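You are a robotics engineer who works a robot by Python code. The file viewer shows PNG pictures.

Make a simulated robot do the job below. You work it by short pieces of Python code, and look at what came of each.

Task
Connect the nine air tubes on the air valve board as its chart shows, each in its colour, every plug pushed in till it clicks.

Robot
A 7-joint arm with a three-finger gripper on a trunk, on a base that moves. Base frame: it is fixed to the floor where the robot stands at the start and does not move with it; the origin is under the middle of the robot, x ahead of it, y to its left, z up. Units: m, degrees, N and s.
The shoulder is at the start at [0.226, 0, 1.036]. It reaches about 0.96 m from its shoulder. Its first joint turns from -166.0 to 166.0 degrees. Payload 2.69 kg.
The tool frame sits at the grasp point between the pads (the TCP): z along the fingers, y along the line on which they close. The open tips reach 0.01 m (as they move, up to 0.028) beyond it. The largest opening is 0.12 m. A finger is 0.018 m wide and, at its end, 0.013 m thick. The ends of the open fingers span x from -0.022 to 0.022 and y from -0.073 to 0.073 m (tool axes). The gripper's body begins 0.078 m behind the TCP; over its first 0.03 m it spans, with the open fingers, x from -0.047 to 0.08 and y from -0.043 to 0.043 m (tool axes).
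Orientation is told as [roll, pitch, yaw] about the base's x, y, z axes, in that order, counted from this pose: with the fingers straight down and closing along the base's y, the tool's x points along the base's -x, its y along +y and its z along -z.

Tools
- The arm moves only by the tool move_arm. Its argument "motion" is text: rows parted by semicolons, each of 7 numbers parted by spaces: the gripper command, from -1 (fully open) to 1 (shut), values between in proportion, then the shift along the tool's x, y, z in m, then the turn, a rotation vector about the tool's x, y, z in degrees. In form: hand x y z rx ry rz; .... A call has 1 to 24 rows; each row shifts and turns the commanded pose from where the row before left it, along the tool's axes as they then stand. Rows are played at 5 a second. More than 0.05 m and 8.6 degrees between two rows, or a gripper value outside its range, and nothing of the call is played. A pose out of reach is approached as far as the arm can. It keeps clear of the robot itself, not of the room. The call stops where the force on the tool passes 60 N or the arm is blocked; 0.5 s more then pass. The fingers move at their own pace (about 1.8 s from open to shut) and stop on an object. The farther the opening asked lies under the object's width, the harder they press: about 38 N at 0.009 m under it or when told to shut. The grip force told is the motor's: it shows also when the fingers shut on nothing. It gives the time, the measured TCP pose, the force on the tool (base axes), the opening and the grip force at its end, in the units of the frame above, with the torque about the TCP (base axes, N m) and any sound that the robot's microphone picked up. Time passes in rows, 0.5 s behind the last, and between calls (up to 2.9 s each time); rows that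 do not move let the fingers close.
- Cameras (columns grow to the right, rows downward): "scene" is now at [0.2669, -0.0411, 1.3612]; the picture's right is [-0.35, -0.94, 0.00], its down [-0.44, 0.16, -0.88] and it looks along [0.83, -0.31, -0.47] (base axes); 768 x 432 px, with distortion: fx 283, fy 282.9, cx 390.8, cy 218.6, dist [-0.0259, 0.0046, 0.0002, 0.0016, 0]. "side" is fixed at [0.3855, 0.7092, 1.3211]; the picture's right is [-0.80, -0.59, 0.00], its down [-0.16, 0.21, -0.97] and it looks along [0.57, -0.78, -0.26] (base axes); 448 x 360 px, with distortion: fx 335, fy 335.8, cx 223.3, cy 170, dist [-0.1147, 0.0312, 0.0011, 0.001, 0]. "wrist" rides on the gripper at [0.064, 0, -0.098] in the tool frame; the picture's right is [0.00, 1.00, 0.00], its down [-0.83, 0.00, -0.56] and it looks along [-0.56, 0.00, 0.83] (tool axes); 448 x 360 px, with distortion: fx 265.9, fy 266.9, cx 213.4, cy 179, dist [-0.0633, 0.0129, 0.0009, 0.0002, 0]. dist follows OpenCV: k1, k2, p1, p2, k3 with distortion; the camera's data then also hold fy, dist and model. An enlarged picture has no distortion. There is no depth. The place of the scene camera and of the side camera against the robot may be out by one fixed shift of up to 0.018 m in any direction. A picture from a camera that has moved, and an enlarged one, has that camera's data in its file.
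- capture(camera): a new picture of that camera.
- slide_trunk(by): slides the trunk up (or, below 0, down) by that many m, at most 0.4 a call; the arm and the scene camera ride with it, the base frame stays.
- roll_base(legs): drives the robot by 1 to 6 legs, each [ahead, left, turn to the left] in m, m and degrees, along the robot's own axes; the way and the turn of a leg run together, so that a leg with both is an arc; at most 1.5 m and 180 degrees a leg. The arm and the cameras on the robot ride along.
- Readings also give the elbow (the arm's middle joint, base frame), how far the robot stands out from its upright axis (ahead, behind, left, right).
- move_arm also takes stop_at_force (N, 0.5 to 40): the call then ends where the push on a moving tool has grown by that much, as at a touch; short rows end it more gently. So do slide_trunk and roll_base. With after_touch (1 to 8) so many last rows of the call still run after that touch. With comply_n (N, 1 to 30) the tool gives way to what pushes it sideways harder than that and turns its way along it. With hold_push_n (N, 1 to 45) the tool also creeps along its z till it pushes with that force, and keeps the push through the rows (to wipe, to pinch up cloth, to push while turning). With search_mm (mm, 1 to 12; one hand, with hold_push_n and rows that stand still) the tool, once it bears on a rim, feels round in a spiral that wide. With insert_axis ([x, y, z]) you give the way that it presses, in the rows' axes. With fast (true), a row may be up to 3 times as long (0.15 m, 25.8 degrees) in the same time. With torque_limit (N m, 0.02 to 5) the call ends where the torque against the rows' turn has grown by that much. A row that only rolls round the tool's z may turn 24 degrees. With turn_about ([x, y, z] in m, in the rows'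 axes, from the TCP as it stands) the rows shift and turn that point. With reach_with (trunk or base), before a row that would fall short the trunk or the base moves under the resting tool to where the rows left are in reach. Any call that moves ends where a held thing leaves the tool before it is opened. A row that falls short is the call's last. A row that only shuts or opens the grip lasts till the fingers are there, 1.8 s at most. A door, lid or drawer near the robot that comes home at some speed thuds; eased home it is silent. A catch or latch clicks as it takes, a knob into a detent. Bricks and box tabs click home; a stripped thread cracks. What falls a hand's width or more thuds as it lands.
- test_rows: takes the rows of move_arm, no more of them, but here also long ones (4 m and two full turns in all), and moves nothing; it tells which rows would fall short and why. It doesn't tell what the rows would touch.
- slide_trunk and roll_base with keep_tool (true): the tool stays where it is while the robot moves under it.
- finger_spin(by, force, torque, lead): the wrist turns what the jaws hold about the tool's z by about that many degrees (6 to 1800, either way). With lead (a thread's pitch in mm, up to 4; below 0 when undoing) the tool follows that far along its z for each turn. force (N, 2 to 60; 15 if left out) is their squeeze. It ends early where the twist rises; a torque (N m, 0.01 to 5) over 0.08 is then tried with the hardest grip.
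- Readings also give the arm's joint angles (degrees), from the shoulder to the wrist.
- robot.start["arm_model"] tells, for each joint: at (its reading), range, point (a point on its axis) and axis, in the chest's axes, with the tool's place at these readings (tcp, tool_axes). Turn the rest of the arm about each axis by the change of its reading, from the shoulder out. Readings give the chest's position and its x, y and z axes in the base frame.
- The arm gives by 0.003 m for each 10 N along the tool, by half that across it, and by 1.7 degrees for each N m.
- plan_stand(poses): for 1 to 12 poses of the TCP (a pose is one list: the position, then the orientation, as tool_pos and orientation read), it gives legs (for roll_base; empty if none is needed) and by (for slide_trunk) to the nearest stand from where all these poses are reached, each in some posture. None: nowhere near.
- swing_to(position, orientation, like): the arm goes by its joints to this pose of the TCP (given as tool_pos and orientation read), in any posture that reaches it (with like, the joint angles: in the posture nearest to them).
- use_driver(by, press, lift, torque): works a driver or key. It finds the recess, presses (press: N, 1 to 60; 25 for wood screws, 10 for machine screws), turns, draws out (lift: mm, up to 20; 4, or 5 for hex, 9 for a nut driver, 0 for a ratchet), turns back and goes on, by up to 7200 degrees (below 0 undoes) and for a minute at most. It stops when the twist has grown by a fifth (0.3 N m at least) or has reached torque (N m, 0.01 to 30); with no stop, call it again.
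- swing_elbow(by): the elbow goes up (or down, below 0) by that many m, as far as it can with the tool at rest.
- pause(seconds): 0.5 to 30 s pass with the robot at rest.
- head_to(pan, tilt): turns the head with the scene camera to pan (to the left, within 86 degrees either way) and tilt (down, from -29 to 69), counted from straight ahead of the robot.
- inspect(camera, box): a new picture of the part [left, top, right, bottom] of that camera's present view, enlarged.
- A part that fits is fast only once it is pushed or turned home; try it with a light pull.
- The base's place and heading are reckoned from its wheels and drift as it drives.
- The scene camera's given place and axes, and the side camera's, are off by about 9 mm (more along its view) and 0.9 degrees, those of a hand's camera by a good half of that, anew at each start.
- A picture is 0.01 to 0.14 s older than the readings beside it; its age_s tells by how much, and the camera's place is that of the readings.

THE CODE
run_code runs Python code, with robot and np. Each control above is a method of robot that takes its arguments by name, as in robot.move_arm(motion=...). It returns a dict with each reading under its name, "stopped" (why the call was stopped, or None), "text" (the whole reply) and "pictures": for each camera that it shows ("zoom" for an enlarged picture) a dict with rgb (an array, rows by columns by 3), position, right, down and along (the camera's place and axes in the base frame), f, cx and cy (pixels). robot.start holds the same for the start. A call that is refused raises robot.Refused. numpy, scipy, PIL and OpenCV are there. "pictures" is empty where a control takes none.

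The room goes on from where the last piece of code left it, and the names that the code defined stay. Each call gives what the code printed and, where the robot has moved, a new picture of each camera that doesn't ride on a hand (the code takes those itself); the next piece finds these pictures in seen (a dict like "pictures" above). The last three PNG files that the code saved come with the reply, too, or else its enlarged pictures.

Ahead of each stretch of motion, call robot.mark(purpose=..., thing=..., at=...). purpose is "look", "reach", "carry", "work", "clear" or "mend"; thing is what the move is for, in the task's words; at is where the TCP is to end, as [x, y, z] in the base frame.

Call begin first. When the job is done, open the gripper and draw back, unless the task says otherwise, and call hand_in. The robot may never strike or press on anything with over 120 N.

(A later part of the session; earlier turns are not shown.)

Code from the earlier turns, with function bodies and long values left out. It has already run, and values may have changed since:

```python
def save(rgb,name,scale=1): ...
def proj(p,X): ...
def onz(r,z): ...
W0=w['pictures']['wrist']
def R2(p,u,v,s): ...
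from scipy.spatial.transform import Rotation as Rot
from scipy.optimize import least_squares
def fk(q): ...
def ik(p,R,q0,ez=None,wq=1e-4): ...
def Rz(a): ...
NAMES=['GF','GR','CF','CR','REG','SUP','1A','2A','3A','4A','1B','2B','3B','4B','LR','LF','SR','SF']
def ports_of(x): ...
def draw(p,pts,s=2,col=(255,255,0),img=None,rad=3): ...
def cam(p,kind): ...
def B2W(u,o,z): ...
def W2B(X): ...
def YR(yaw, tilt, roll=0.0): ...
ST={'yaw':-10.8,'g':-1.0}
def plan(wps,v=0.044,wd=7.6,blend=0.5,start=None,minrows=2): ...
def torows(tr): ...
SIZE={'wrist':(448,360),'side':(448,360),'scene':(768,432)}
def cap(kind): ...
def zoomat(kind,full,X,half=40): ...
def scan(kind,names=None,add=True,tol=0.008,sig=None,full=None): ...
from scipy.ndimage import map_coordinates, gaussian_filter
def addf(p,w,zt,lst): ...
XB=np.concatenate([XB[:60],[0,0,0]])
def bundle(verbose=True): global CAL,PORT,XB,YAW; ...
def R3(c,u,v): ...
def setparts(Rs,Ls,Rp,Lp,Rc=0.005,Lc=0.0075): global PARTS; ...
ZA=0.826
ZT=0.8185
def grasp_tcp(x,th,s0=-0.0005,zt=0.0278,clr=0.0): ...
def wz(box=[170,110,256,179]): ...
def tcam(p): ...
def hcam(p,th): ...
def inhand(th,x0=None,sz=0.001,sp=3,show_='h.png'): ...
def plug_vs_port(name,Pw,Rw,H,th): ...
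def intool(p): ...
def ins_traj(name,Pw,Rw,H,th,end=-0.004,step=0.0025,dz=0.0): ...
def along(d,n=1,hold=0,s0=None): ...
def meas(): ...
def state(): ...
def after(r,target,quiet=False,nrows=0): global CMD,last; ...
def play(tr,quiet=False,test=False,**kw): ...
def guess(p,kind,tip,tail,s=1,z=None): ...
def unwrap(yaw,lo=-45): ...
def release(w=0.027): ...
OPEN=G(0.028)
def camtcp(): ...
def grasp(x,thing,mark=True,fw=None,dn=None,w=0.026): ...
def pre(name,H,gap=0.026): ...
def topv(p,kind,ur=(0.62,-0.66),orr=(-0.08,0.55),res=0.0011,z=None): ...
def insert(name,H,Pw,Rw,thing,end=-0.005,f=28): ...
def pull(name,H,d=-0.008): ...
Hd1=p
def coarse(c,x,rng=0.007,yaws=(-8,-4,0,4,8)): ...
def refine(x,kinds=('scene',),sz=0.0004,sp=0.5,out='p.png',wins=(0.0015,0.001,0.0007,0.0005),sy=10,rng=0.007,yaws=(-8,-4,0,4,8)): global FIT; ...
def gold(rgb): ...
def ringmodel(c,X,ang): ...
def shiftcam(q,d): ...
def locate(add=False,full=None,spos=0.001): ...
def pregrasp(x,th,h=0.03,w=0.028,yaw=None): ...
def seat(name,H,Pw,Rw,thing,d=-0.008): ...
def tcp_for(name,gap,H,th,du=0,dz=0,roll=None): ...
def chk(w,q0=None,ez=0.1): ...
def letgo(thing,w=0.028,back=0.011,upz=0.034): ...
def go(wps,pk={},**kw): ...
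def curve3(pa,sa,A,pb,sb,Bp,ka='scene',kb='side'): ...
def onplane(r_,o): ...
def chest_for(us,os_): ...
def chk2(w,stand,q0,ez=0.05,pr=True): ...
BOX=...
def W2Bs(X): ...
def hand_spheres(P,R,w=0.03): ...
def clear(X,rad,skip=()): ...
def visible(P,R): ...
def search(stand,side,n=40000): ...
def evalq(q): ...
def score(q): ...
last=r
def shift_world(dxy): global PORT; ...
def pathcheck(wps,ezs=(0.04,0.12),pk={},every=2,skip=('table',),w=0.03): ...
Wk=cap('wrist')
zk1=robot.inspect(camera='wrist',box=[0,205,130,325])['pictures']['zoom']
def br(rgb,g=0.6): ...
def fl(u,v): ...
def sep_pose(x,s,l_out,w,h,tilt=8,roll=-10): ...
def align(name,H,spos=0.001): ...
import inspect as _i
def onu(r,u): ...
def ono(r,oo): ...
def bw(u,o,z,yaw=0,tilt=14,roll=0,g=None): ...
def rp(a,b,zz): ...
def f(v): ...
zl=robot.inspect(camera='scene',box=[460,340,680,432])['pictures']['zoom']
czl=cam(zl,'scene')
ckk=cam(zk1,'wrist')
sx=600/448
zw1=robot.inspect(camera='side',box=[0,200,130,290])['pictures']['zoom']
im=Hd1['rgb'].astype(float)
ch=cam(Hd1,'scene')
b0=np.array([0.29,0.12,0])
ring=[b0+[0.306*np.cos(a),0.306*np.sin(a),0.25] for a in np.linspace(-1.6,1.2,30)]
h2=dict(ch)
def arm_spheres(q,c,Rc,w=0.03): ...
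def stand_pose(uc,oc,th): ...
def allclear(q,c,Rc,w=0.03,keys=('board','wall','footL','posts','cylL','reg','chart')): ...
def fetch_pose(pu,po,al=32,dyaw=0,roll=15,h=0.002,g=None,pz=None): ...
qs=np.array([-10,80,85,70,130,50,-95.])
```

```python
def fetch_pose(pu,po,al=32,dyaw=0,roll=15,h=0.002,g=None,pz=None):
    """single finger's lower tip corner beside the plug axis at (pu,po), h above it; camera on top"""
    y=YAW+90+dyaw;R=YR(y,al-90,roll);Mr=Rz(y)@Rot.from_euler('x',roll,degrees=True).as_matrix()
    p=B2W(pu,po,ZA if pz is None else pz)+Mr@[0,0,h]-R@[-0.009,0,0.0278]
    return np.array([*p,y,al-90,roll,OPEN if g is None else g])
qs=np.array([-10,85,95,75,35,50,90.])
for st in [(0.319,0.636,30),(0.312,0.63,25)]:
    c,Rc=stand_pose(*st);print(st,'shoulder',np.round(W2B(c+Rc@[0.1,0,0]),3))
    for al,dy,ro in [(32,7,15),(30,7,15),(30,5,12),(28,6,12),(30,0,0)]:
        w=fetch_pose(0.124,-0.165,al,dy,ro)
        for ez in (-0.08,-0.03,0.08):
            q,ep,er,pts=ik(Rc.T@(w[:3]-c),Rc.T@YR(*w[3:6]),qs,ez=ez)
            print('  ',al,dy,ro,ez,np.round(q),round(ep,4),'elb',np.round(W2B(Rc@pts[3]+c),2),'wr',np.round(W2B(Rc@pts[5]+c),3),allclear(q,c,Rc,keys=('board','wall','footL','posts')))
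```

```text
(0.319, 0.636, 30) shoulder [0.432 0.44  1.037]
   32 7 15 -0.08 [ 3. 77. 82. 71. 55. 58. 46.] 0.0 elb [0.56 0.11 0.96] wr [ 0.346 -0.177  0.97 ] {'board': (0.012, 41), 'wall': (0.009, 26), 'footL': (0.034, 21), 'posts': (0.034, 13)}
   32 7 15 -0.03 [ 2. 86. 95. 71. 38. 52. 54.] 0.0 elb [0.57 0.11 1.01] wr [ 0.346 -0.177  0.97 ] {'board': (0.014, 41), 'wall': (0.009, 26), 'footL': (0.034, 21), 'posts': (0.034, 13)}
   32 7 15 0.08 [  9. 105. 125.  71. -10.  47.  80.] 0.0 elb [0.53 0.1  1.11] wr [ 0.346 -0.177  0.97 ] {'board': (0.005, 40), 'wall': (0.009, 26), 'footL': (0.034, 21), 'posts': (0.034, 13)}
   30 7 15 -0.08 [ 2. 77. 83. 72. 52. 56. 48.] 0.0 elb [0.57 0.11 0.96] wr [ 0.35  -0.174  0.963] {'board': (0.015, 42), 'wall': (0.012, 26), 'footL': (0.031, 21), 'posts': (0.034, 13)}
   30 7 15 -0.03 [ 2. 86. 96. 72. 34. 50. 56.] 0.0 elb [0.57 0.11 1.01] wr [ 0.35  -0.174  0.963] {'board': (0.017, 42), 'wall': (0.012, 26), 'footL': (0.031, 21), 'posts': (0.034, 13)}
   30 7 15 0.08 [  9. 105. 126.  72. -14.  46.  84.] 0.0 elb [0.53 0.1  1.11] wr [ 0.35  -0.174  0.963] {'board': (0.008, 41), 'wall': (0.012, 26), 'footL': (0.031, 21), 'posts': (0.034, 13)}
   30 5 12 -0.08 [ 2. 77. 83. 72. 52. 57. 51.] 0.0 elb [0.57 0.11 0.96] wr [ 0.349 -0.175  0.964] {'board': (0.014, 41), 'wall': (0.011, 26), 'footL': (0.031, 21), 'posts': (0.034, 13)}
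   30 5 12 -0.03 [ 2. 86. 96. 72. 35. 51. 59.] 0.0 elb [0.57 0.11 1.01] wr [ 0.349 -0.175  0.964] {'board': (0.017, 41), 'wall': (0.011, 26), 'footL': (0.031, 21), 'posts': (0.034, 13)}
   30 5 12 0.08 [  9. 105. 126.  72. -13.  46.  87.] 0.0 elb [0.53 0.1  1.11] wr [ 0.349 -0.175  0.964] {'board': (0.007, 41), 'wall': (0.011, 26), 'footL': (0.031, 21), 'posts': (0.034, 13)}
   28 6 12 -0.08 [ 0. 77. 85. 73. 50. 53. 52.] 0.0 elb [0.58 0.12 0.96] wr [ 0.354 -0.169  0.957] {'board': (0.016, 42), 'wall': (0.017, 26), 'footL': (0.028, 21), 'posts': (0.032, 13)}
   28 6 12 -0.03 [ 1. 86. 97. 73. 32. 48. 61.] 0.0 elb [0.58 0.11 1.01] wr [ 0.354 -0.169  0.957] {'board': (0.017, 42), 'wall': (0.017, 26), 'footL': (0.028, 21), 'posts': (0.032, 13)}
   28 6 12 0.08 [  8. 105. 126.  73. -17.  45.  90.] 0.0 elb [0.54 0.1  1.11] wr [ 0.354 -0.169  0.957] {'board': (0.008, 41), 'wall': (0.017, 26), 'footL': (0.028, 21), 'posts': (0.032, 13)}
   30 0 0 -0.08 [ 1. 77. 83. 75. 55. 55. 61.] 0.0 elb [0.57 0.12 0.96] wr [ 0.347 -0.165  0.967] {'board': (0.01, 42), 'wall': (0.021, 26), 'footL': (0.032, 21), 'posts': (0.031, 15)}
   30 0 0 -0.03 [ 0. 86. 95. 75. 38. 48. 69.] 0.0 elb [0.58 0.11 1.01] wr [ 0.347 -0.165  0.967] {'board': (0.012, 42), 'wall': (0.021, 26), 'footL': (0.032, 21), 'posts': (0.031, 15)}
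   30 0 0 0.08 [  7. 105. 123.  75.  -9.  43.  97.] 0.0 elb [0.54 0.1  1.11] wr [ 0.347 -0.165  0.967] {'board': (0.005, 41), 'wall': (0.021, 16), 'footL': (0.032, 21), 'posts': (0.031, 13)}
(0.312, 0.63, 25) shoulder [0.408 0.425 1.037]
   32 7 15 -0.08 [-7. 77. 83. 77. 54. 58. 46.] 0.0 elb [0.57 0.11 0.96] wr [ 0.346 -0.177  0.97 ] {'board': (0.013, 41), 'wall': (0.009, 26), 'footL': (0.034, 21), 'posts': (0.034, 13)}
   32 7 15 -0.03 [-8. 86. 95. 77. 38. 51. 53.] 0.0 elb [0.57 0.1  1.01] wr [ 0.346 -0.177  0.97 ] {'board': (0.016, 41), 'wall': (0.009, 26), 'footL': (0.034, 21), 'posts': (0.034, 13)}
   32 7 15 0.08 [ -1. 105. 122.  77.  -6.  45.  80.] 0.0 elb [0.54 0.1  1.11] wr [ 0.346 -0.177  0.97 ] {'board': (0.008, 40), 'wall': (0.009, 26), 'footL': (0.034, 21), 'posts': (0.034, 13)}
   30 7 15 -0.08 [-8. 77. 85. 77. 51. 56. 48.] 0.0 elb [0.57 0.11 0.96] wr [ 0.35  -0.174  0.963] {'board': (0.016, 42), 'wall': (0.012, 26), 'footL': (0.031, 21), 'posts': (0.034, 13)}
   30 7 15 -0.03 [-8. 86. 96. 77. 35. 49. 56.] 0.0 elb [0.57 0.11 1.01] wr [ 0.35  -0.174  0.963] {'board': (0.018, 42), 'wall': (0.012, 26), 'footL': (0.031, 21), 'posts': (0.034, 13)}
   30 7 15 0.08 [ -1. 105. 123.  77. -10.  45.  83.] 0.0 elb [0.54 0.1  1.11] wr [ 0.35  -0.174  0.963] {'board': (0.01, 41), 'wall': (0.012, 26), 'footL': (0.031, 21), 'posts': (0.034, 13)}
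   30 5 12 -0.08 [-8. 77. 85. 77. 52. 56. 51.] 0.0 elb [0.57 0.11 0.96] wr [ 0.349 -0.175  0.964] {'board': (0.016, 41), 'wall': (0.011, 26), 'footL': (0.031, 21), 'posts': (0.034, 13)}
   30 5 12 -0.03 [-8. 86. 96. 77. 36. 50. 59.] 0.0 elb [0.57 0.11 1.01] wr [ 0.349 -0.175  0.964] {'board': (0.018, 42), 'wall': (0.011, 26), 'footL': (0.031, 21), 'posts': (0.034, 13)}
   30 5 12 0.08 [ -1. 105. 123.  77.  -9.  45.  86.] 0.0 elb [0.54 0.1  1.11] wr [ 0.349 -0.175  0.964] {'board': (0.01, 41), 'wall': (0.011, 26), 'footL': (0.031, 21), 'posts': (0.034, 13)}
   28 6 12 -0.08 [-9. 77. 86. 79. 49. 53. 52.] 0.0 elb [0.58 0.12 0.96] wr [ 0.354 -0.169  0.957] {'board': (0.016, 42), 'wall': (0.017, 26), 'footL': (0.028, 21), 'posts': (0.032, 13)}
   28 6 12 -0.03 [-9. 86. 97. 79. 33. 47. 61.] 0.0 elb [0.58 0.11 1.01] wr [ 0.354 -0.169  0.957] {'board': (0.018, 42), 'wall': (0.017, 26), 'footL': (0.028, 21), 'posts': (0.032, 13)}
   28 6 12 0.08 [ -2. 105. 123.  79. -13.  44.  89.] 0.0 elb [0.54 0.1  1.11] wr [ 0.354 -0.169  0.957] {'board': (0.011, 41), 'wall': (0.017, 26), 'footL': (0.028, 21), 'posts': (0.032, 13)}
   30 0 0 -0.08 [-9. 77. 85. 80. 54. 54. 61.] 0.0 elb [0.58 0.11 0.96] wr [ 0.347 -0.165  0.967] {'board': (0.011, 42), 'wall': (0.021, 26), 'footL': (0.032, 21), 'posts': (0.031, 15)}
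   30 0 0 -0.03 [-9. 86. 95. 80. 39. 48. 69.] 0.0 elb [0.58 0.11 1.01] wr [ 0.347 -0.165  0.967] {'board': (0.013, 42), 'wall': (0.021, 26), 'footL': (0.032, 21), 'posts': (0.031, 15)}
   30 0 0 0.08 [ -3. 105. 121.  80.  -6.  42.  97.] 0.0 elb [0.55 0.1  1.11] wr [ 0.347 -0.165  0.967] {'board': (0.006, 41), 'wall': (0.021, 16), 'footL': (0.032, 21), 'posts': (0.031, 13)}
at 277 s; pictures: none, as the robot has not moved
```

```python
bx,by,bh=last['robot x, y, heading']
# the chest reading gives the true base place; odometry may differ a little
cpos=np.array(last['chest position']);print('chest-implied base',cpos[:2]-(Rz(bh)@[0.126,0,0])[:2],(bx,by))
TG=(0.313,0.634,27.)
tg=B2W(TG[0],TG[1],0.);dth=YAW+TG[2]-bh
D=Rz(bh).T@(tg-np.array([bx,by,0]));t=np.radians(dth)
leg=Rz(-dth/2)@D*(t/2)/np.sin(t/2);leg=[round(leg[0],4),round(leg[1],4),round(dth,2)];print('leg',leg)
trav=bw(0.16,0.17,1.15,40,5,0,OPEN)
s0=state();up=s0.copy();up[:3]+=Rz(YAW)@[-0.011,0,0.034];up[6]=OPEN
tr=plan([up,trav]);print(len(tr),robot.test_rows(motion='; '.join(torows(tr)))['text'][:200])
q=chk(trav,ez=0.12)
for f_ in np.linspace(0,1,9):
    th=dth*f_;tt=np.radians(th)
    d=Rz(th/2)@np.array([leg[0],leg[1],0])*f_*(np.sin(tt/2)/(tt/2) if tt>0 else 1)
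    b=np.array([bx,by,0])+Rz(bh)@d;Rc=Rz(bh+th);c=b+Rc@[0.126,0,1.0371]
    P,R,pts=fk(q)
    print(round(f_,2),'base',np.round(W2B(b)[:2],3),'poleR',np.round(W2B(b+Rc@[0.104,-0.141,0])[:2],3),'tcp',np.round(W2B(Rc@P+c),2),'elbow',np.round(W2B(Rc@pts[3]+c),2),clear(*arm_spheres(q,c,Rc)))
```

```text
chest-implied base [ 0.3321 -0.0614] (0.3298, -0.0629)
leg [np.float64(0.1971), np.float64(0.3616), np.float64(27.68)]
9 would fall short: row 8 (row 8: the arm would meet the robot's body; short by 0.004 m and 1.0 degrees; another posture of the arm reaches the last pose; with reach_with the robot looks for a place fro
  q [-90. 114.  56.  97.  63. 115. 119.] err 0.0 0.0 elbow [0.24 0.48 1.2 ] wrist [0.15 0.19 1.38]
0.0 base [-0.08   0.742] poleR [-0.222  0.64 ] tcp [0.16 0.17 1.15] elbow [0.24 0.49 1.2 ] (0.13350346414744912, 'reg', 0)
0.12 base [-0.034  0.719] poleR [-0.17   0.608] tcp [0.24 0.16 1.15] elbow [0.3  0.48 1.2 ] (0.12475218931294098, 'reg', 0)
0.25 base [0.013 0.698] poleR [-0.116  0.579] tcp [0.32 0.16 1.15] elbow [0.36 0.48 1.2 ] (0.12089220810138553, 'reg', 0)
0.38 base [0.061 0.68 ] poleR [-0.061  0.553] tcp [0.4  0.16 1.15] elbow [0.42 0.48 1.2 ] (0.1347039756714505, 'reg', 0)
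0.5 base [0.11  0.664] poleR [-0.004  0.531] tcp [0.48 0.17 1.15] elbow [0.48 0.49 1.2 ] (0.1831203703974288, 'reg', 10)
0.62 base [0.16  0.652] poleR [0.054 0.512] tcp [0.56 0.18 1.15] elbow [0.54 0.5  1.2 ] (0.24370175562766122, 'reg', 10)
0.75 base [0.211 0.643] poleR [0.114 0.497] tcp [0.64 0.19 1.15] elbow [0.6  0.52 1.2 ] (0.2508489594242634, 'table', 48)
0.88 base [0.262 0.637] poleR [0.174 0.485] tcp [0.71 0.21 1.15] elbow [0.66 0.53 1.2 ] (0.2524016794992557, 'table', 48)
1.0 base [0.313 0.634] poleR [0.235 0.477] tcp [0.79 0.24 1.15] elbow [0.71 0.55 1.2 ] (0.2550169907614024, 'table', 48)
at 277 s; pictures: scene, side
```

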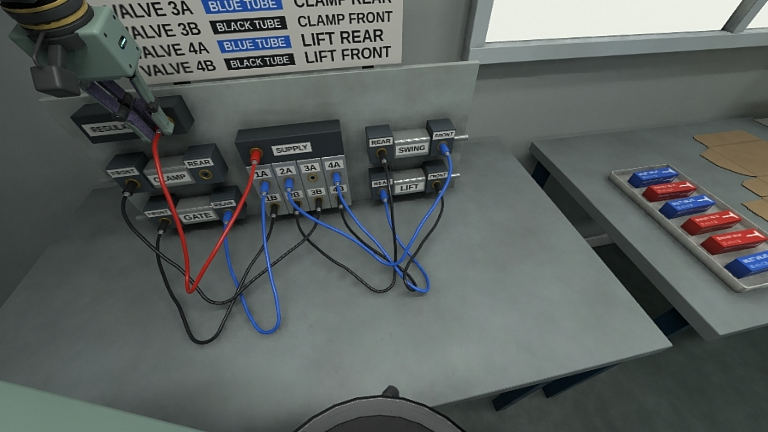

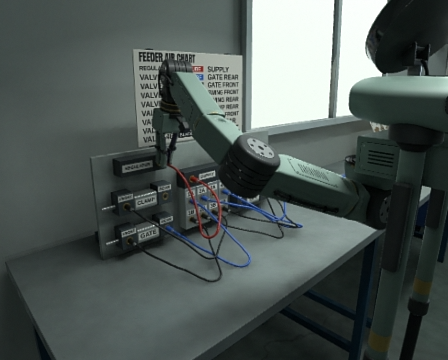

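```python
trav=bw(0.19,0.14,1.14,35,12,0,OPEN)
tr=plan([up,trav]);t_=robot.test_rows(motion='; '.join(torows(tr)))['text'];print(len(tr),t_[:200])
assert 'every row' in t_
s0=state();a=s0.copy();a[6]=OPEN;a[:3]+=Rz(YAW)@[0.0015,0,0]
up=a.copy();up[:3]+=Rz(YAW)@[-0.011,0,0.036]
robot.mark(purpose='clear',thing='red tube plug in REGULATOR',at=list(trav[:3]))
r=play(np.vstack([s0,a,plan([up,trav],start=a,v=0.03)[1:]]))
robot.mark(purpose='reach',thing='blue tube behind the board',at=list(B2W(0.80,0.21,1.14)))
r=robot.roll_base(legs=[[float(v) for v in leg]]);print(r['text'])
last=r;ST['yaw']+=leg[2];CMD=meas();print(CMD,W2B(CMD[:3]))
print('base',W2B(np.array([*r['robot x, y, heading'][:2],0])),r['robot x, y, heading'][2]-YAW)
```

```text
9 every row is in reach
stopped: None | t 278.9 | pos [0.9713, 0.0933, 1.1369] | F [-0.2, 0.7, -0.8] | w 0.0278 0.1 | q [-90.6, 112.2, 57.2, 97.3, 71.3, 108.6, 128.6] | elbow [0.6392, 0.2111, 1.19]
   rows 9 err mm [ 0.9 -3.8 -3.1] deg [-0.51  0.6  -0.59]
t: 282.9
tool_pos: [0.9956, 0.7519, 1.1366]
orientation: [-0.7, -12.7, 52.6]
contact_force: [0.2, 0.0, 0.4]
ft_torque: [0.0, 0.0, -0.01]
width: 0.0278
gripper_force: 0.0
joint angles: [-87.1, 107.4, 53.4, 97.3, 75.7, 114.1, 127.0]
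elbow: [0.6653, 0.7107, 1.1654]
trunk travel left (down, up): [-0.614, -0.001]
robot x, y, heading: [0.5044, 0.3061, 17.9]
stands out: [0.632, 0.306, 0.404, 0.306]
chest position: [0.6269, 0.348, 1.0365]
chest axes: [[0.9533, 0.3022, -0.0004], [-0.3022, 0.9533, -0.0002], [0.0003, 0.0003, 1.0]]
head pan, tilt: [-11.9, 47.0]
[ 0.9956  0.7519  1.1366 52.4461 12.7009 -0.6829  0.5333] [0.839  0.2303 1.1366]
base [0.3138 0.6355 0.    ] 28.023755766857242
at 283 s; pictures: scene, side
```

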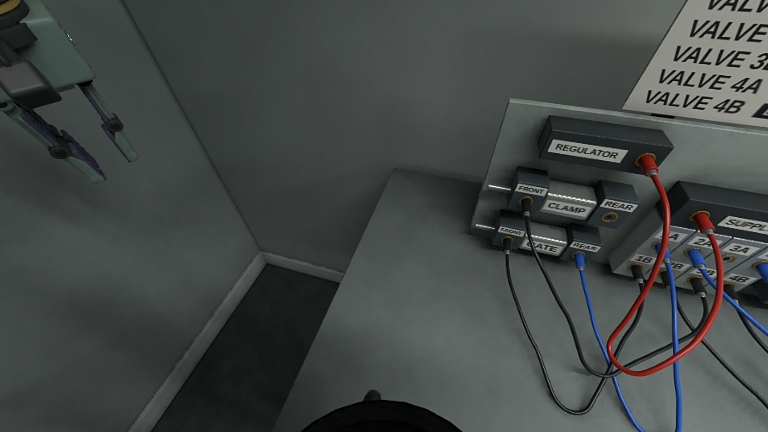

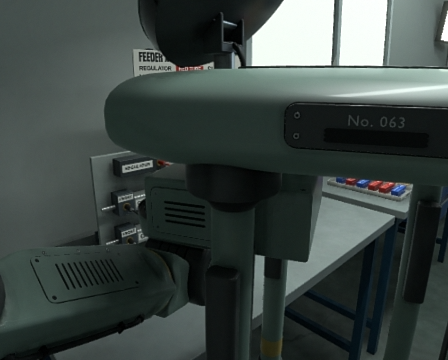

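```python
full,got=scan('scene',add=False,tol=0.015)
cs=cam(full,'scene')
zq=robot.inspect(camera='scene',box=[230,140,430,300])['pictures']['zoom'];save(np.clip(zq['rgb']*1.8,0,255),'a.png',1.6);print(zq['rgb'].shape)
zb_=robot.inspect(camera='scene',box=[440,80,640,260])['pictures']['zoom'];czb=cam(zb_,'scene')
pts_=[B2W(0.37,-0.049,zz) for zz in np.linspace(ZT,1.127,8)]+[B2W(uu,-0.049,1.127) for uu in (0.35,0.3,0.25)]+[PORT[n] for n in ('CF','GF','CR','GR')]
save(draw(czb,pts_,s=2,rad=2),'b.png')
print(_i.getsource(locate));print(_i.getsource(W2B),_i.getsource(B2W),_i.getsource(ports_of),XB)
```

```text
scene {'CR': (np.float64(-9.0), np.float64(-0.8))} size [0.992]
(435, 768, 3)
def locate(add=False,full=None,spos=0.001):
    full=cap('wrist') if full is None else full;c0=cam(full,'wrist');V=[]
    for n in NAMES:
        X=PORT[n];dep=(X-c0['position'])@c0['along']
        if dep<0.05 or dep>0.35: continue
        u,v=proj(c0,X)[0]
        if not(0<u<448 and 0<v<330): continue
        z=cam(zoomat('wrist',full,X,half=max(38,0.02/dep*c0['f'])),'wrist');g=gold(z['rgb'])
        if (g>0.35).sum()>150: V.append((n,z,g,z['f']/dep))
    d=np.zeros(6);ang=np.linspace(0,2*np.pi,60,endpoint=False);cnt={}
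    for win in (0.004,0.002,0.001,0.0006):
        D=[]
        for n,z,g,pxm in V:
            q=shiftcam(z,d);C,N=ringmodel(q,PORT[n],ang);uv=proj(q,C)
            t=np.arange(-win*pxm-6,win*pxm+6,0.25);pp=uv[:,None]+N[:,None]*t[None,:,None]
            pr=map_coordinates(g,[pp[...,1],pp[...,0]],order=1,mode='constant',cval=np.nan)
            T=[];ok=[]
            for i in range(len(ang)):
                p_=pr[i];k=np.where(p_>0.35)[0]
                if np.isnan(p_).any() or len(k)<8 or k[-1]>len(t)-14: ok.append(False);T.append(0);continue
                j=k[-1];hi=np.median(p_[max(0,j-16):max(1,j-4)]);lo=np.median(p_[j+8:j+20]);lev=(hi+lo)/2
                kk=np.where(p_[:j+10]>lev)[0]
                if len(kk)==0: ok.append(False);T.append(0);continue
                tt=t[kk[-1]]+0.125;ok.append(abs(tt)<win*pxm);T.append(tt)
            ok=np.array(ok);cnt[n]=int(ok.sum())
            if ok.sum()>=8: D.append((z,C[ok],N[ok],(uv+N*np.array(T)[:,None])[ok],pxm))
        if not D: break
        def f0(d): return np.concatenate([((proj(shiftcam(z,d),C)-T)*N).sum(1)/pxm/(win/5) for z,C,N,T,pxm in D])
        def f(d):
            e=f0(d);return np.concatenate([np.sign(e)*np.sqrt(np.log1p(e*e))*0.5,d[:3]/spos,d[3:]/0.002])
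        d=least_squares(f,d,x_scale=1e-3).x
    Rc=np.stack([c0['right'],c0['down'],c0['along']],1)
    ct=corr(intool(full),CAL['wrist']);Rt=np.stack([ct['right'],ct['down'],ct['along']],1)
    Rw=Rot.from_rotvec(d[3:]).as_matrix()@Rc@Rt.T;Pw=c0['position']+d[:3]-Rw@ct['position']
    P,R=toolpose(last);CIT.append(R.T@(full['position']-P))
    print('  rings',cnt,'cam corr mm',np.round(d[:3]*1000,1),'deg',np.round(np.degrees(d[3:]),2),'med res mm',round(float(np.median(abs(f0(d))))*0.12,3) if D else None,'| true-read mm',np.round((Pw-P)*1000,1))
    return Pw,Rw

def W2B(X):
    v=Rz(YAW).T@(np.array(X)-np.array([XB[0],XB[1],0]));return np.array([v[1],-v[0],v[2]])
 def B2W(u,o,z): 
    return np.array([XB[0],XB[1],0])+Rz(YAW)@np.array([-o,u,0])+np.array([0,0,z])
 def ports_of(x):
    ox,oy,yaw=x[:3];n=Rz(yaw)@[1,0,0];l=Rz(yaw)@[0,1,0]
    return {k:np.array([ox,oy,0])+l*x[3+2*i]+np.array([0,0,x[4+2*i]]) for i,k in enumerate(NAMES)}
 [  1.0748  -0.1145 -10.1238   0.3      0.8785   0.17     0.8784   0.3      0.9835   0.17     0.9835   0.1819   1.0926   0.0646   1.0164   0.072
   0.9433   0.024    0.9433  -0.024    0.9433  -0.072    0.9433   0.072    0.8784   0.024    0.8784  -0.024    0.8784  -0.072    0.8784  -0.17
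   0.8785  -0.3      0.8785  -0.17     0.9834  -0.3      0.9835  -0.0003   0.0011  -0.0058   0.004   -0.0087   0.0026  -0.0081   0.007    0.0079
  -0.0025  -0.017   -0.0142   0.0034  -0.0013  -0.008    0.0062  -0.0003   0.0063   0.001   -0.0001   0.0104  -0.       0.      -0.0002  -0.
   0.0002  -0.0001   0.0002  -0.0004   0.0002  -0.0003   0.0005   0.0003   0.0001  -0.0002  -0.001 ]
at 283 s; pictures: a.png, b.png
```

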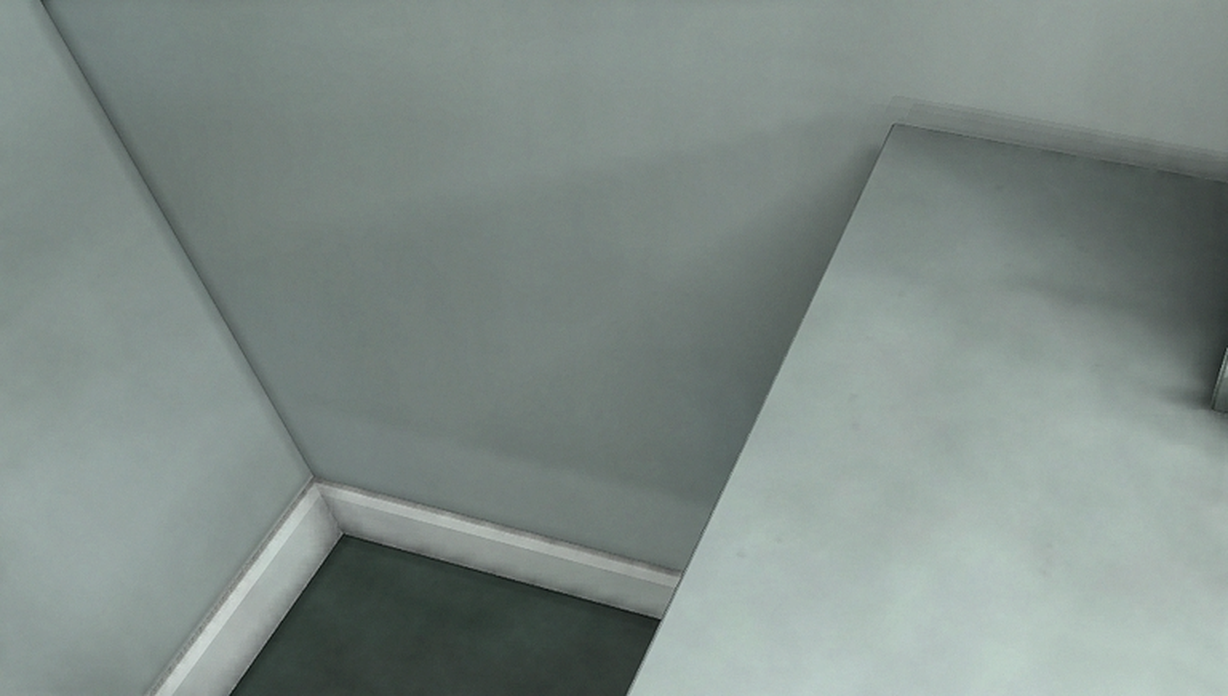

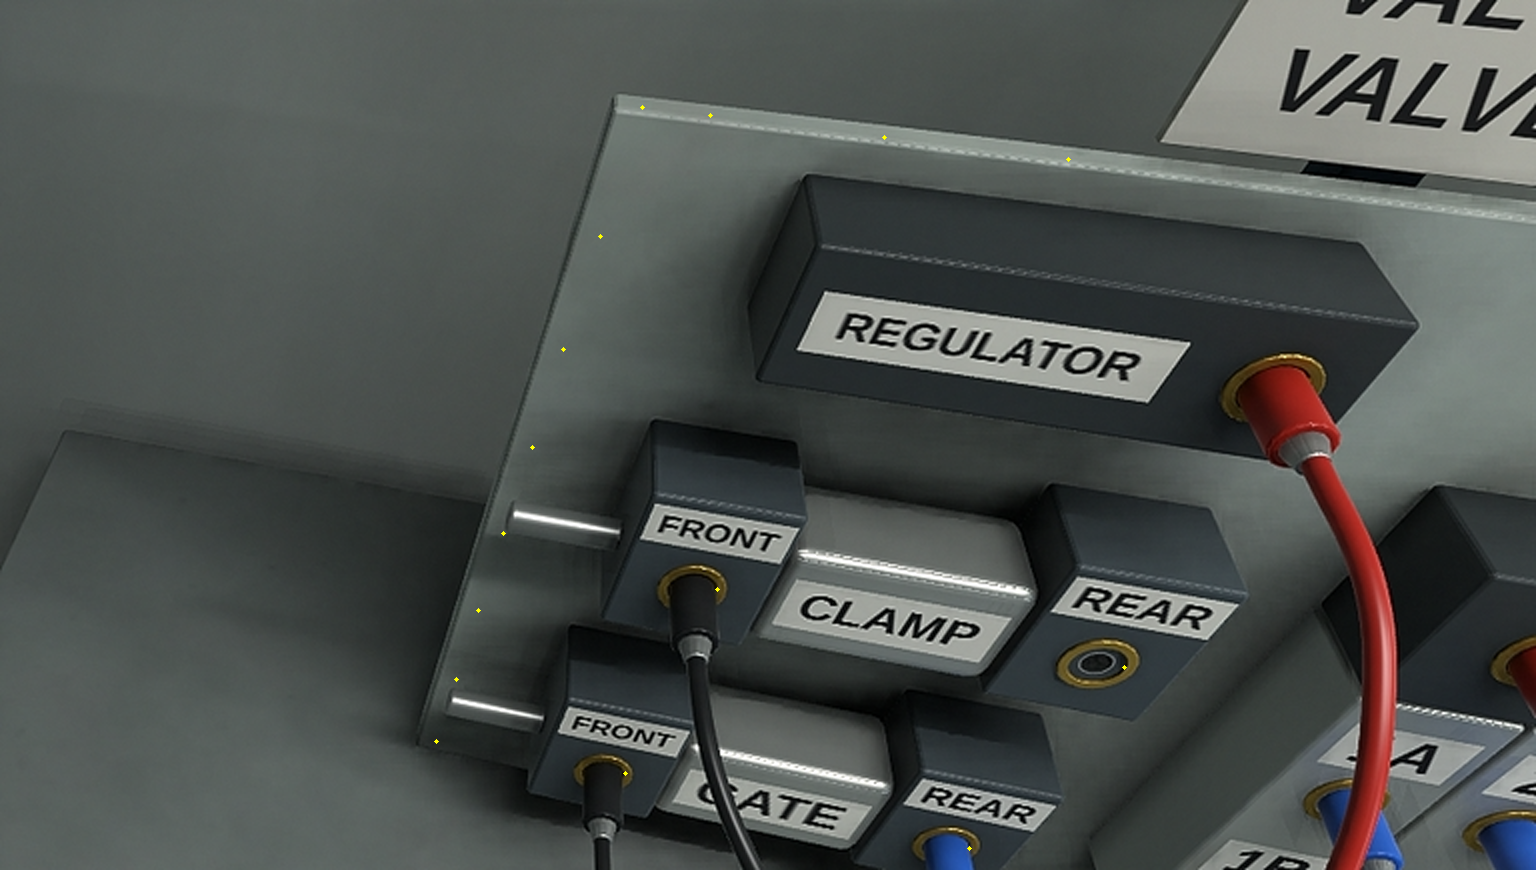

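```python
def set_world(dx,dy,dyaw):
    global PORT,YAW
    XB[0]+=dx;XB[1]+=dy;XB[2]+=dyaw;YAW=float(XB[2]);PORT=ports_of(XB)
def ringdata(kind,full,names=None,wins=(0.003,)):
    c0=cam(full,kind);V=[];Wd,Hh=SIZE[kind]
    for n in (names or NAMES):
        X=PORT[n];dep=(X-c0['position'])@c0['along']
        if dep<0.05: continue
        u,v=proj(c0,X)[0]
        if not(8<u<Wd-8 and 8<v<Hh-8): continue
        z=cam(zoomat(kind,full,X,half=max(Wd/12,0.022/dep*c0['f'])),kind);g=gold(z['rgb'])
        if (g>0.35).sum()>100: V.append((n,z,g,z['f']/dep))
    return V
def fitworld(V,wins=(0.004,0.002,0.001,0.0008)):
    O=np.array([XB[0],XB[1],0.]);ang=np.linspace(0,2*np.pi,60,endpoint=False);e=np.zeros(4);cnt={}
    def dcam(z,e):   # camera move equal to moving the world by e
        Rm=Rz(-np.degrees(e[2]));p=O+Rm@(z['position']-O-np.array([e[0],e[1],e[3]]));return np.r_[p-z['position'],0,0,-e[2]]
    for win in wins:
        D=[]
        for n,z,g,pxm in V:
            q=shiftcam(z,dcam(z,e));C,N=ringmodel(q,PORT[n],ang);uv=proj(q,C)
            t=np.arange(-win*pxm-4,win*pxm+5,0.25);pp=uv[:,None]+N[:,None]*t[None,:,None]
            pr=map_coordinates(g,[pp[...,1],pp[...,0]],order=1,mode='constant',cval=np.nan);T=[];ok=[]
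            for i in range(len(ang)):
                p_=pr[i];k=np.where(p_>0.35)[0]
                if np.isnan(p_).any() or len(k)<6 or k[-1]>len(t)-10: ok.append(False);T.append(0);continue
                j=k[-1];hi=np.median(p_[max(0,j-12):max(1,j-3)]);lo=np.median(p_[j+6:j+16]);lev=(hi+lo)/2
                kk=np.where(p_[:j+8]>lev)[0]
                if len(kk)==0: ok.append(False);T.append(0);continue
                tt=t[kk[-1]]+0.125;ok.append(abs(tt)<win*pxm);T.append(tt)
            ok=np.array(ok);cnt[n]=int(ok.sum())
            if ok.sum()>=8: D.append((n,z,C[ok],N[ok],(uv+N*np.array(T)[:,None])[ok],pxm))
        def f0(e): return [((proj(shiftcam(z,dcam(z,e)),C)-T)*N).sum(1)/pxm/(win/5) for n,z,C,N,T,pxm in D]
        def f(e):
            r_=np.concatenate(f0(e));return np.concatenate([np.sign(r_)*np.sqrt(np.log1p(r_*r_))*0.5,e/[0.01,0.01,0.02,0.0005]])
        e=least_squares(f,e,x_scale=1e-3).x
    print(cnt,'dx,dy mm',np.round(e[:2]*1000,1),'dyaw',round(np.degrees(e[2]),2),'dz',round(e[3]*1000,1),'med res mm',{d[0]:round(float(np.median(abs(r_)))*win/5*1000,2) for d,r_ in zip(D,f0(e))})
    return e
XB_old=XB.copy();YAW_old=YAW
l_=Rz(YAW)@[0,1,0]
set_world(l_[0]*0.0085,l_[1]*0.0085,0)
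V=ringdata('scene',full);e=fitworld(V)
set_world(e[0],e[1],np.degrees(e[2]))
V=ringdata('scene',full);e=fitworld(V,wins=(0.001,0.0008));set_world(e[0],e[1],np.degrees(e[2]))
print(XB[:3]-XB_old[:3])
czq=cam(zq,'scene')
print('table back corner',np.round(W2B(onz(R2(czq,893,124,1.6),ZT)),3),'left edge',np.round(W2B(onz(R2(czq,632,690,1.6),ZT)),3),np.round(W2B(onz(R2(cs,272,431,1),ZT)),3))
print('skirting foot',[np.round(W2B(onz(R2(czq,*p,1.6),0)),3) for p in [(344,534),(660,619)]])
for zz in (0.08,0.1,0.12): print(zz,'wall at skirting top',[np.round(W2B(onz(R2(czq,*p,1.6),zz)),3) for p in [(315,478),(680,569),(318,486)]])
print('board corner',np.round(W2B(onz(R2(czb,418,745,2),ZT)),3),'top front',np.round(ono(R2(czb,618,112,2),-0.047),3),'top back',np.round(W2B(onz(R2(czb,617,94,2),1.125)),3))
print('base',W2B(np.array([*last['robot x, y, heading'][:2],0])),last['robot x, y, heading'][2]-YAW)
```

```text
{'GF': 44, 'GR': 43, 'CF': 44, 'CR': 60, 'REG': 45, 'SUP': 44, '1A': 34, '2A': 44, '3A': 40, '1B': 45, '2B': 20, '3B': 45, '4B': 24} dx,dy mm [0.5 0.1] dyaw 0.62 dz 0.2 med res mm {'GF': 0.06, 'GR': 0.11, 'CF': 0.13, 'CR': 0.27, 'REG': 0.15, 'SUP': 0.16, '1A': 0.09, '2A': 0.07, '3A': 0.21, '1B': 0.06, '2B': 0.16, '3B': 0.07, '4B': 0.05}
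{'GF': 44, 'GR': 43, 'CF': 44, 'CR': 60, 'REG': 45, 'SUP': 44, '1A': 34, '2A': 44, '3A': 40, '1B': 45, '2B': 21, '3B': 45, '4B': 24} dx,dy mm [-0.  0.] dyaw -0.0 dz 0.2 med res mm {'GF': 0.06, 'GR': 0.11, 'CF': 0.09, 'CR': 0.26, 'REG': 0.14, 'SUP': 0.17, '1A': 0.09, '2A': 0.07, '3A': 0.21, '1B': 0.06, '2B': 0.18, '3B': 0.01, '4B': 0.08}
[0.002  0.0084 0.6207]
table back corner [ 0.6   -0.237  0.819] left edge [0.598 0.187 0.819] [0.598 0.4   0.819]
skirting foot [array([ 1.336, -0.255,  0.   ]), array([ 0.896, -0.255,  0.   ])]
0.08 wall at skirting top [array([ 1.363, -0.278,  0.08 ]), array([ 0.871, -0.284,  0.08 ]), array([ 1.352, -0.268,  0.08 ])]
0.1 wall at skirting top [array([ 1.347, -0.267,  0.1  ]), array([ 0.863, -0.273,  0.1  ]), array([ 1.337, -0.258,  0.1  ])]
0.12 wall at skirting top [array([ 1.332, -0.256,  0.12 ]), array([ 0.856, -0.262,  0.12 ]), array([ 1.322, -0.247,  0.12 ])]
board corner [ 0.369 -0.047  0.819] top front [ 0.368 -0.047  1.127] top back [ 0.368 -0.065  1.125]
base [0.312  0.6326 0.    ] 27.40300945109517
at 283 s; pictures: 1096_zoom.png, 1097_zoom.png, 1098_zoom.png
```

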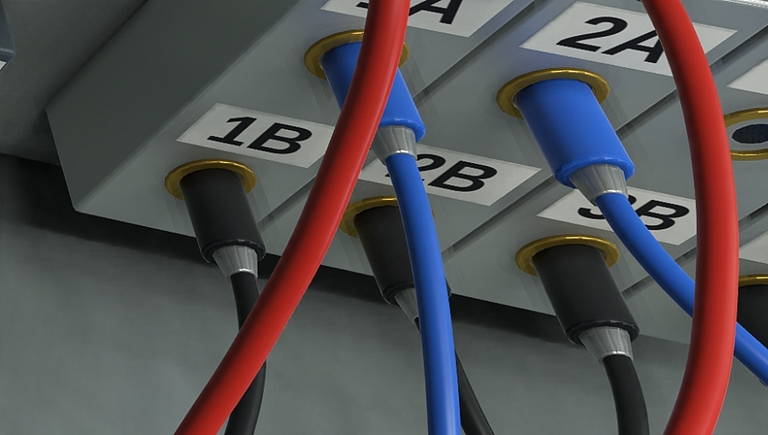

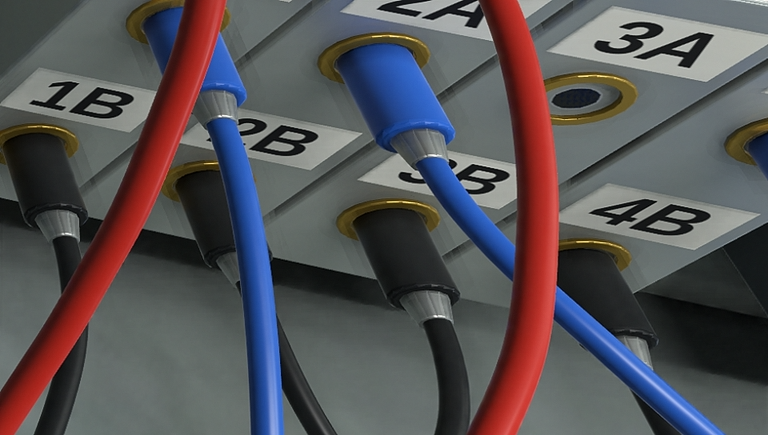

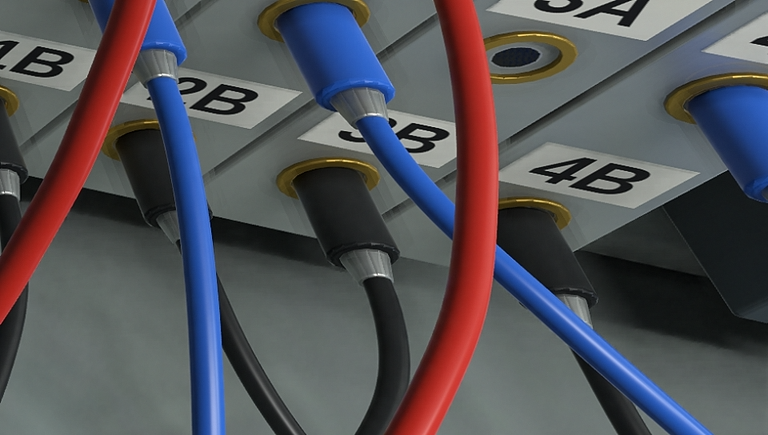

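```python
BOX['wall']=([-2,-0.5,0],[2,-0.262,3]);BOX['board']=([-0.371,-0.06,0.81],[0.371,-0.046,1.129])
def here():
    A=np.array(last['chest axes']);h=np.degrees(np.arctan2(A[0][1],A[0][0]));return np.array(last['chest position']),Rz(h)
def pathcheck(wps,ezs=(0.0,0.13),pk={},every=1,w=0.03,keys=('board','wall','footL','posts','cylL','reg','chart','table'),start=None,q0=None):
    tr=plan(wps,start=start,**pk);c,Rc=here()
    for ez in ezs:
        q=np.array(last['joint angles']) if q0 is None else q0;worst={};me=0
        for i in range(1,len(tr),every):
            w_=tr[i];q,ep,er,pts=ik(Rc.T@(w_[:3]-c),Rc.T@YR(*w_[3:6]),q,ez=ez);me=max(me,ep)
            for k,v in allclear(q,c,Rc,w,keys).items():
                if k not in worst or v[0]<worst[k][0]: worst[k]=(*v,i)
        print('  ez',ez,'rows',len(tr)-1,{k:v for k,v in worst.items() if v[0]<0.05},'end q',np.round(q),'max err',round(me,4),'elbow',np.round(W2B(Rc@pts[3]+c),2),'wrist',np.round(W2B(Rc@pts[5]+c),3))
    return q
c,Rc=here()
for al,dy,ro in [(30,7,15),(30,4,15),(30,1,15),(28,3,15),(26,3,15)]:
    w=fetch_pose(0.124,-0.165,al,dy,ro)
    for ez in (-0.03,0.05,0.13):
        q,ep,er,pts=ik(Rc.T@(w[:3]-c),Rc.T@YR(*w[3:6]),qs,ez=ez)
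        print('  ',al,dy,ro,ez,np.round(q),round(ep,4),'elb',np.round(W2B(Rc@pts[3]+c),2),'wr',np.round(W2B(Rc@pts[5]+c),3),allclear(q,c,Rc,keys=('board','wall','footL','posts','table')))
F=fetch_pose(0.124,-0.165,29,4,15)
def off(w,du=0,do=0,dz=0):
    w=np.array(w,float).copy();w[:3]+=Rz(YAW)@[-do,du,dz];return w
W1_=bw(0.60,-0.04,1.02,95,-28,6,OPEN);W2_=off(F,0.27,0.01,0.075);W2_[4]=-56;W3_=off(F,0.15,0,0.06);W4_=off(F,0.06,0,0.03)
q=pathcheck([W1_,W2_,W3_,W4_])
tr=plan([W1_,W2_,W3_,W4_],v=0.05,wd=8.5);print(len(tr),robot.test_rows(motion='; '.join(torows(tr)[:24]))['text'][:300])
```

```text
30 7 15 -0.03 [-4. 86. 96. 76. 35. 49. 56.] 0.0 elb [0.58 0.11 1.01] wr [ 0.35  -0.174  0.963] {'board': (0.016, 42), 'wall': (0.036, 26), 'footL': (0.031, 21), 'posts': (0.034, 13), 'table': (-0.006, 0)}
   30 7 15 0.05 [ -0. 100. 115.  76.   3.  45.  75.] 0.0 elb [0.56 0.1  1.08] wr [ 0.35  -0.174  0.963] {'board': (0.013, 41), 'wall': (0.036, 26), 'footL': (0.031, 21), 'posts': (0.034, 13), 'table': (-0.006, 0)}
   30 7 15 0.13 [ 11. 114. 142.  76. -36.  50.  98.] 0.0 elb [0.49 0.1  1.16] wr [ 0.35  -0.174  0.963] {'board': (-0.006, 40), 'wall': (0.036, 26), 'footL': (0.031, 21), 'posts': (0.034, 13), 'table': (-0.006, 0)}
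   30 4 15 -0.03 [-3. 86. 96. 72. 33. 53. 59.] 0.0 elb [0.57 0.1  1.01] wr [ 0.349 -0.186  0.963] {'board': (0.019, 41), 'wall': (0.024, 26), 'footL': (0.031, 21), 'posts': (0.037, 13), 'table': (-0.006, 0)}
   30 4 15 0.05 [  2. 100. 117.  72.   1.  49.  77.] 0.0 elb [0.54 0.09 1.08] wr [ 0.349 -0.186  0.963] {'board': (0.014, 40), 'wall': (0.024, 26), 'footL': (0.031, 21), 'posts': (0.037, 13), 'table': (-0.006, 0)}
   30 4 15 0.13 [ 14. 114. 146.  72. -38.  55.  99.] 0.0 elb [0.48 0.09 1.16] wr [ 0.349 -0.186  0.963] {'board': (-0.008, 39), 'wall': (0.024, 26), 'footL': (0.031, 21), 'posts': (0.037, 13), 'table': (-0.006, 0)}
   30 1 15 -0.03 [-1. 86. 96. 68. 32. 58. 62.] 0.0 elb [0.55 0.1  1.01] wr [ 0.348 -0.198  0.963] {'board': (0.02, 40), 'wall': (0.012, 26), 'footL': (0.031, 21), 'posts': (0.041, 13), 'table': (-0.006, 0)}
   30 1 15 0.05 [  4. 100. 118.  68.  -1.  54.  80.] 0.0 elb [0.53 0.09 1.08] wr [ 0.348 -0.198  0.963] {'board': (0.015, 39), 'wall': (0.012, 26), 'footL': (0.031, 21), 'posts': (0.041, 13), 'table': (-0.006, 0)}
   30 1 15 0.13 [ 16. 113. 147.  68. -37.  59.  99.] 0.0 elb [0.47 0.09 1.15] wr [ 0.348 -0.198  0.963] {'board': (-0.009, 38), 'wall': (0.012, 26), 'footL': (0.031, 21), 'posts': (0.041, 13), 'table': (-0.006, 0)}
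   28 3 15 -0.03 [-3. 86. 97. 71. 29. 53. 63.] 0.0 elb [0.57 0.1  1.01] wr [ 0.354 -0.188  0.955] {'board': (0.022, 41), 'wall': (0.022, 26), 'footL': (0.028, 21), 'posts': (0.038, 13), 'table': (-0.007, 0)}
   28 3 15 0.05 [  2. 100. 118.  71.  -3.  50.  81.] 0.0 elb [0.54 0.09 1.08] wr [ 0.354 -0.188  0.955] {'board': (0.017, 40), 'wall': (0.022, 26), 'footL': (0.028, 21), 'posts': (0.038, 13), 'table': (-0.007, 0)}
   28 3 15 0.13 [ 14. 113. 147.  71. -41.  57. 102.] 0.0 elb [0.48 0.09 1.15] wr [ 0.354 -0.188  0.955] {'board': (-0.006, 39), 'wall': (0.022, 26), 'footL': (0.028, 21), 'posts': (0.038, 13), 'table': (-0.007, 0)}
   26 3 15 -0.03 [-3. 86. 99. 72. 26. 52. 65.] 0.0 elb [0.57 0.1  1.01] wr [ 0.358 -0.185  0.947] {'board': (0.024, 41), 'wall': (0.025, 26), 'footL': (0.023, 23), 'posts': (0.037, 13), 'table': (-0.007, 0)}
   26 3 15 0.05 [  2. 100. 120.  72.  -7.  49.  85.] 0.0 elb [0.54 0.09 1.08] wr [ 0.358 -0.185  0.947] {'board': (0.019, 41), 'wall': (0.025, 26), 'footL': (0.023, 23), 'posts': (0.037, 13), 'table': (-0.007, 0)}
   26 3 15 0.13 [ 14. 113. 147.  72. -43.  57. 104.] 0.0 elb [0.48 0.09 1.15] wr [ 0.358 -0.185  0.947] {'board': (-0.003, 39), 'wall': (0.025, 26), 'footL': (0.023, 23), 'posts': (0.037, 13), 'table': (-0.007, 0)}
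  ez 0.0 rows 21 {'wall': (0.025, 26, 19), 'footL': (0.023, 0, 18), 'posts': (0.047, 2, 21), 'table': (0.023, 0, 21)} end q [-9. 91. 98. 74. 25. 57. 64.] max err 0.0001 elbow [0.6  0.12 1.04] wrist [ 0.412 -0.185  0.989]
  ez 0.13 rows 21 {'board': (0.043, 41, 21), 'wall': (0.025, 26, 19), 'footL': (0.023, 0, 18), 'posts': (0.047, 2, 21), 'table': (0.023, 0, 21)} end q [  5. 115. 140.  74. -31.  58.  97.] max err 0.0 elbow [0.53 0.11 1.17] wrist [ 0.412 -0.185  0.989]
20 every row is in reach
at 283 s; pictures: scene, side
```

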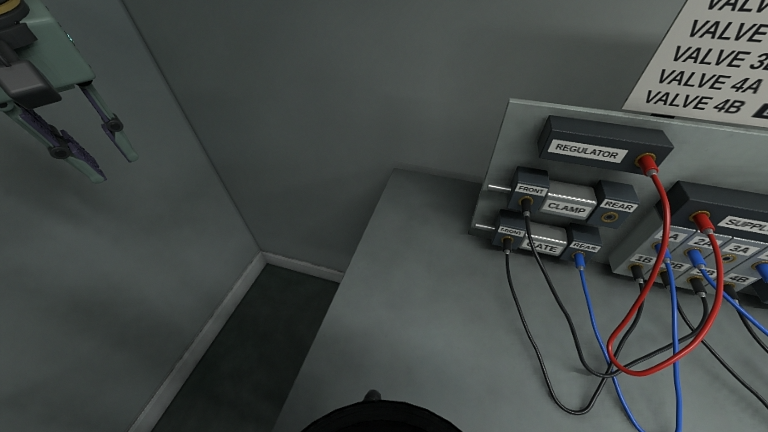

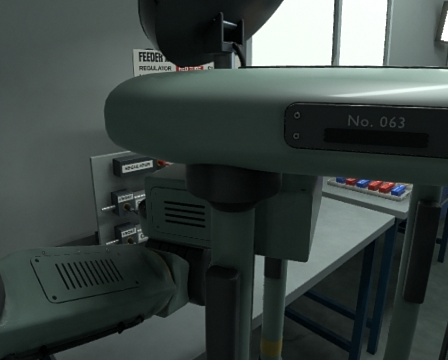

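```python
robot.mark(purpose='reach',thing='blue tube behind the board',at=list(F[:3]))
r=go([W1_,W2_,W3_,W4_],pk=dict(v=0.04,wd=7.0))
c,Rc=here();q=np.array(last['joint angles']);print(allclear(q,c,Rc),'elbow',W2B(last['elbow']))
pw=cap('wrist');save(np.clip(pw['rgb']*1.2,0,255),'c.png',2)
ps=cap('scene');save(ps['rgb'],'a.png',2)
```

```text
stopped: None | t 288.6 | pos [1.2781, 0.0686, 0.8808] | F [-1.1, 0.1, 0.5] | w 0.0278 0.0 | q [-9.8, 80.8, 85.2, 74.7, 43.5, 62.2, 53.9] | elbow [1.0529, 0.5103, 0.9846]
   rows 23 err mm [0.2 1.2 2.2] deg [0.12 0.03 0.06]
{'board': (0.06, 13), 'wall': (0.028, 26), 'footL': (0.031, 20), 'posts': (0.045, 2), 'cylL': (0.066, 42), 'reg': (0.114, 44), 'chart': (0.138, 22)} elbow [0.604  0.1253 0.9846]
at 289 s; pictures: scene, side, c.png, a.png
```

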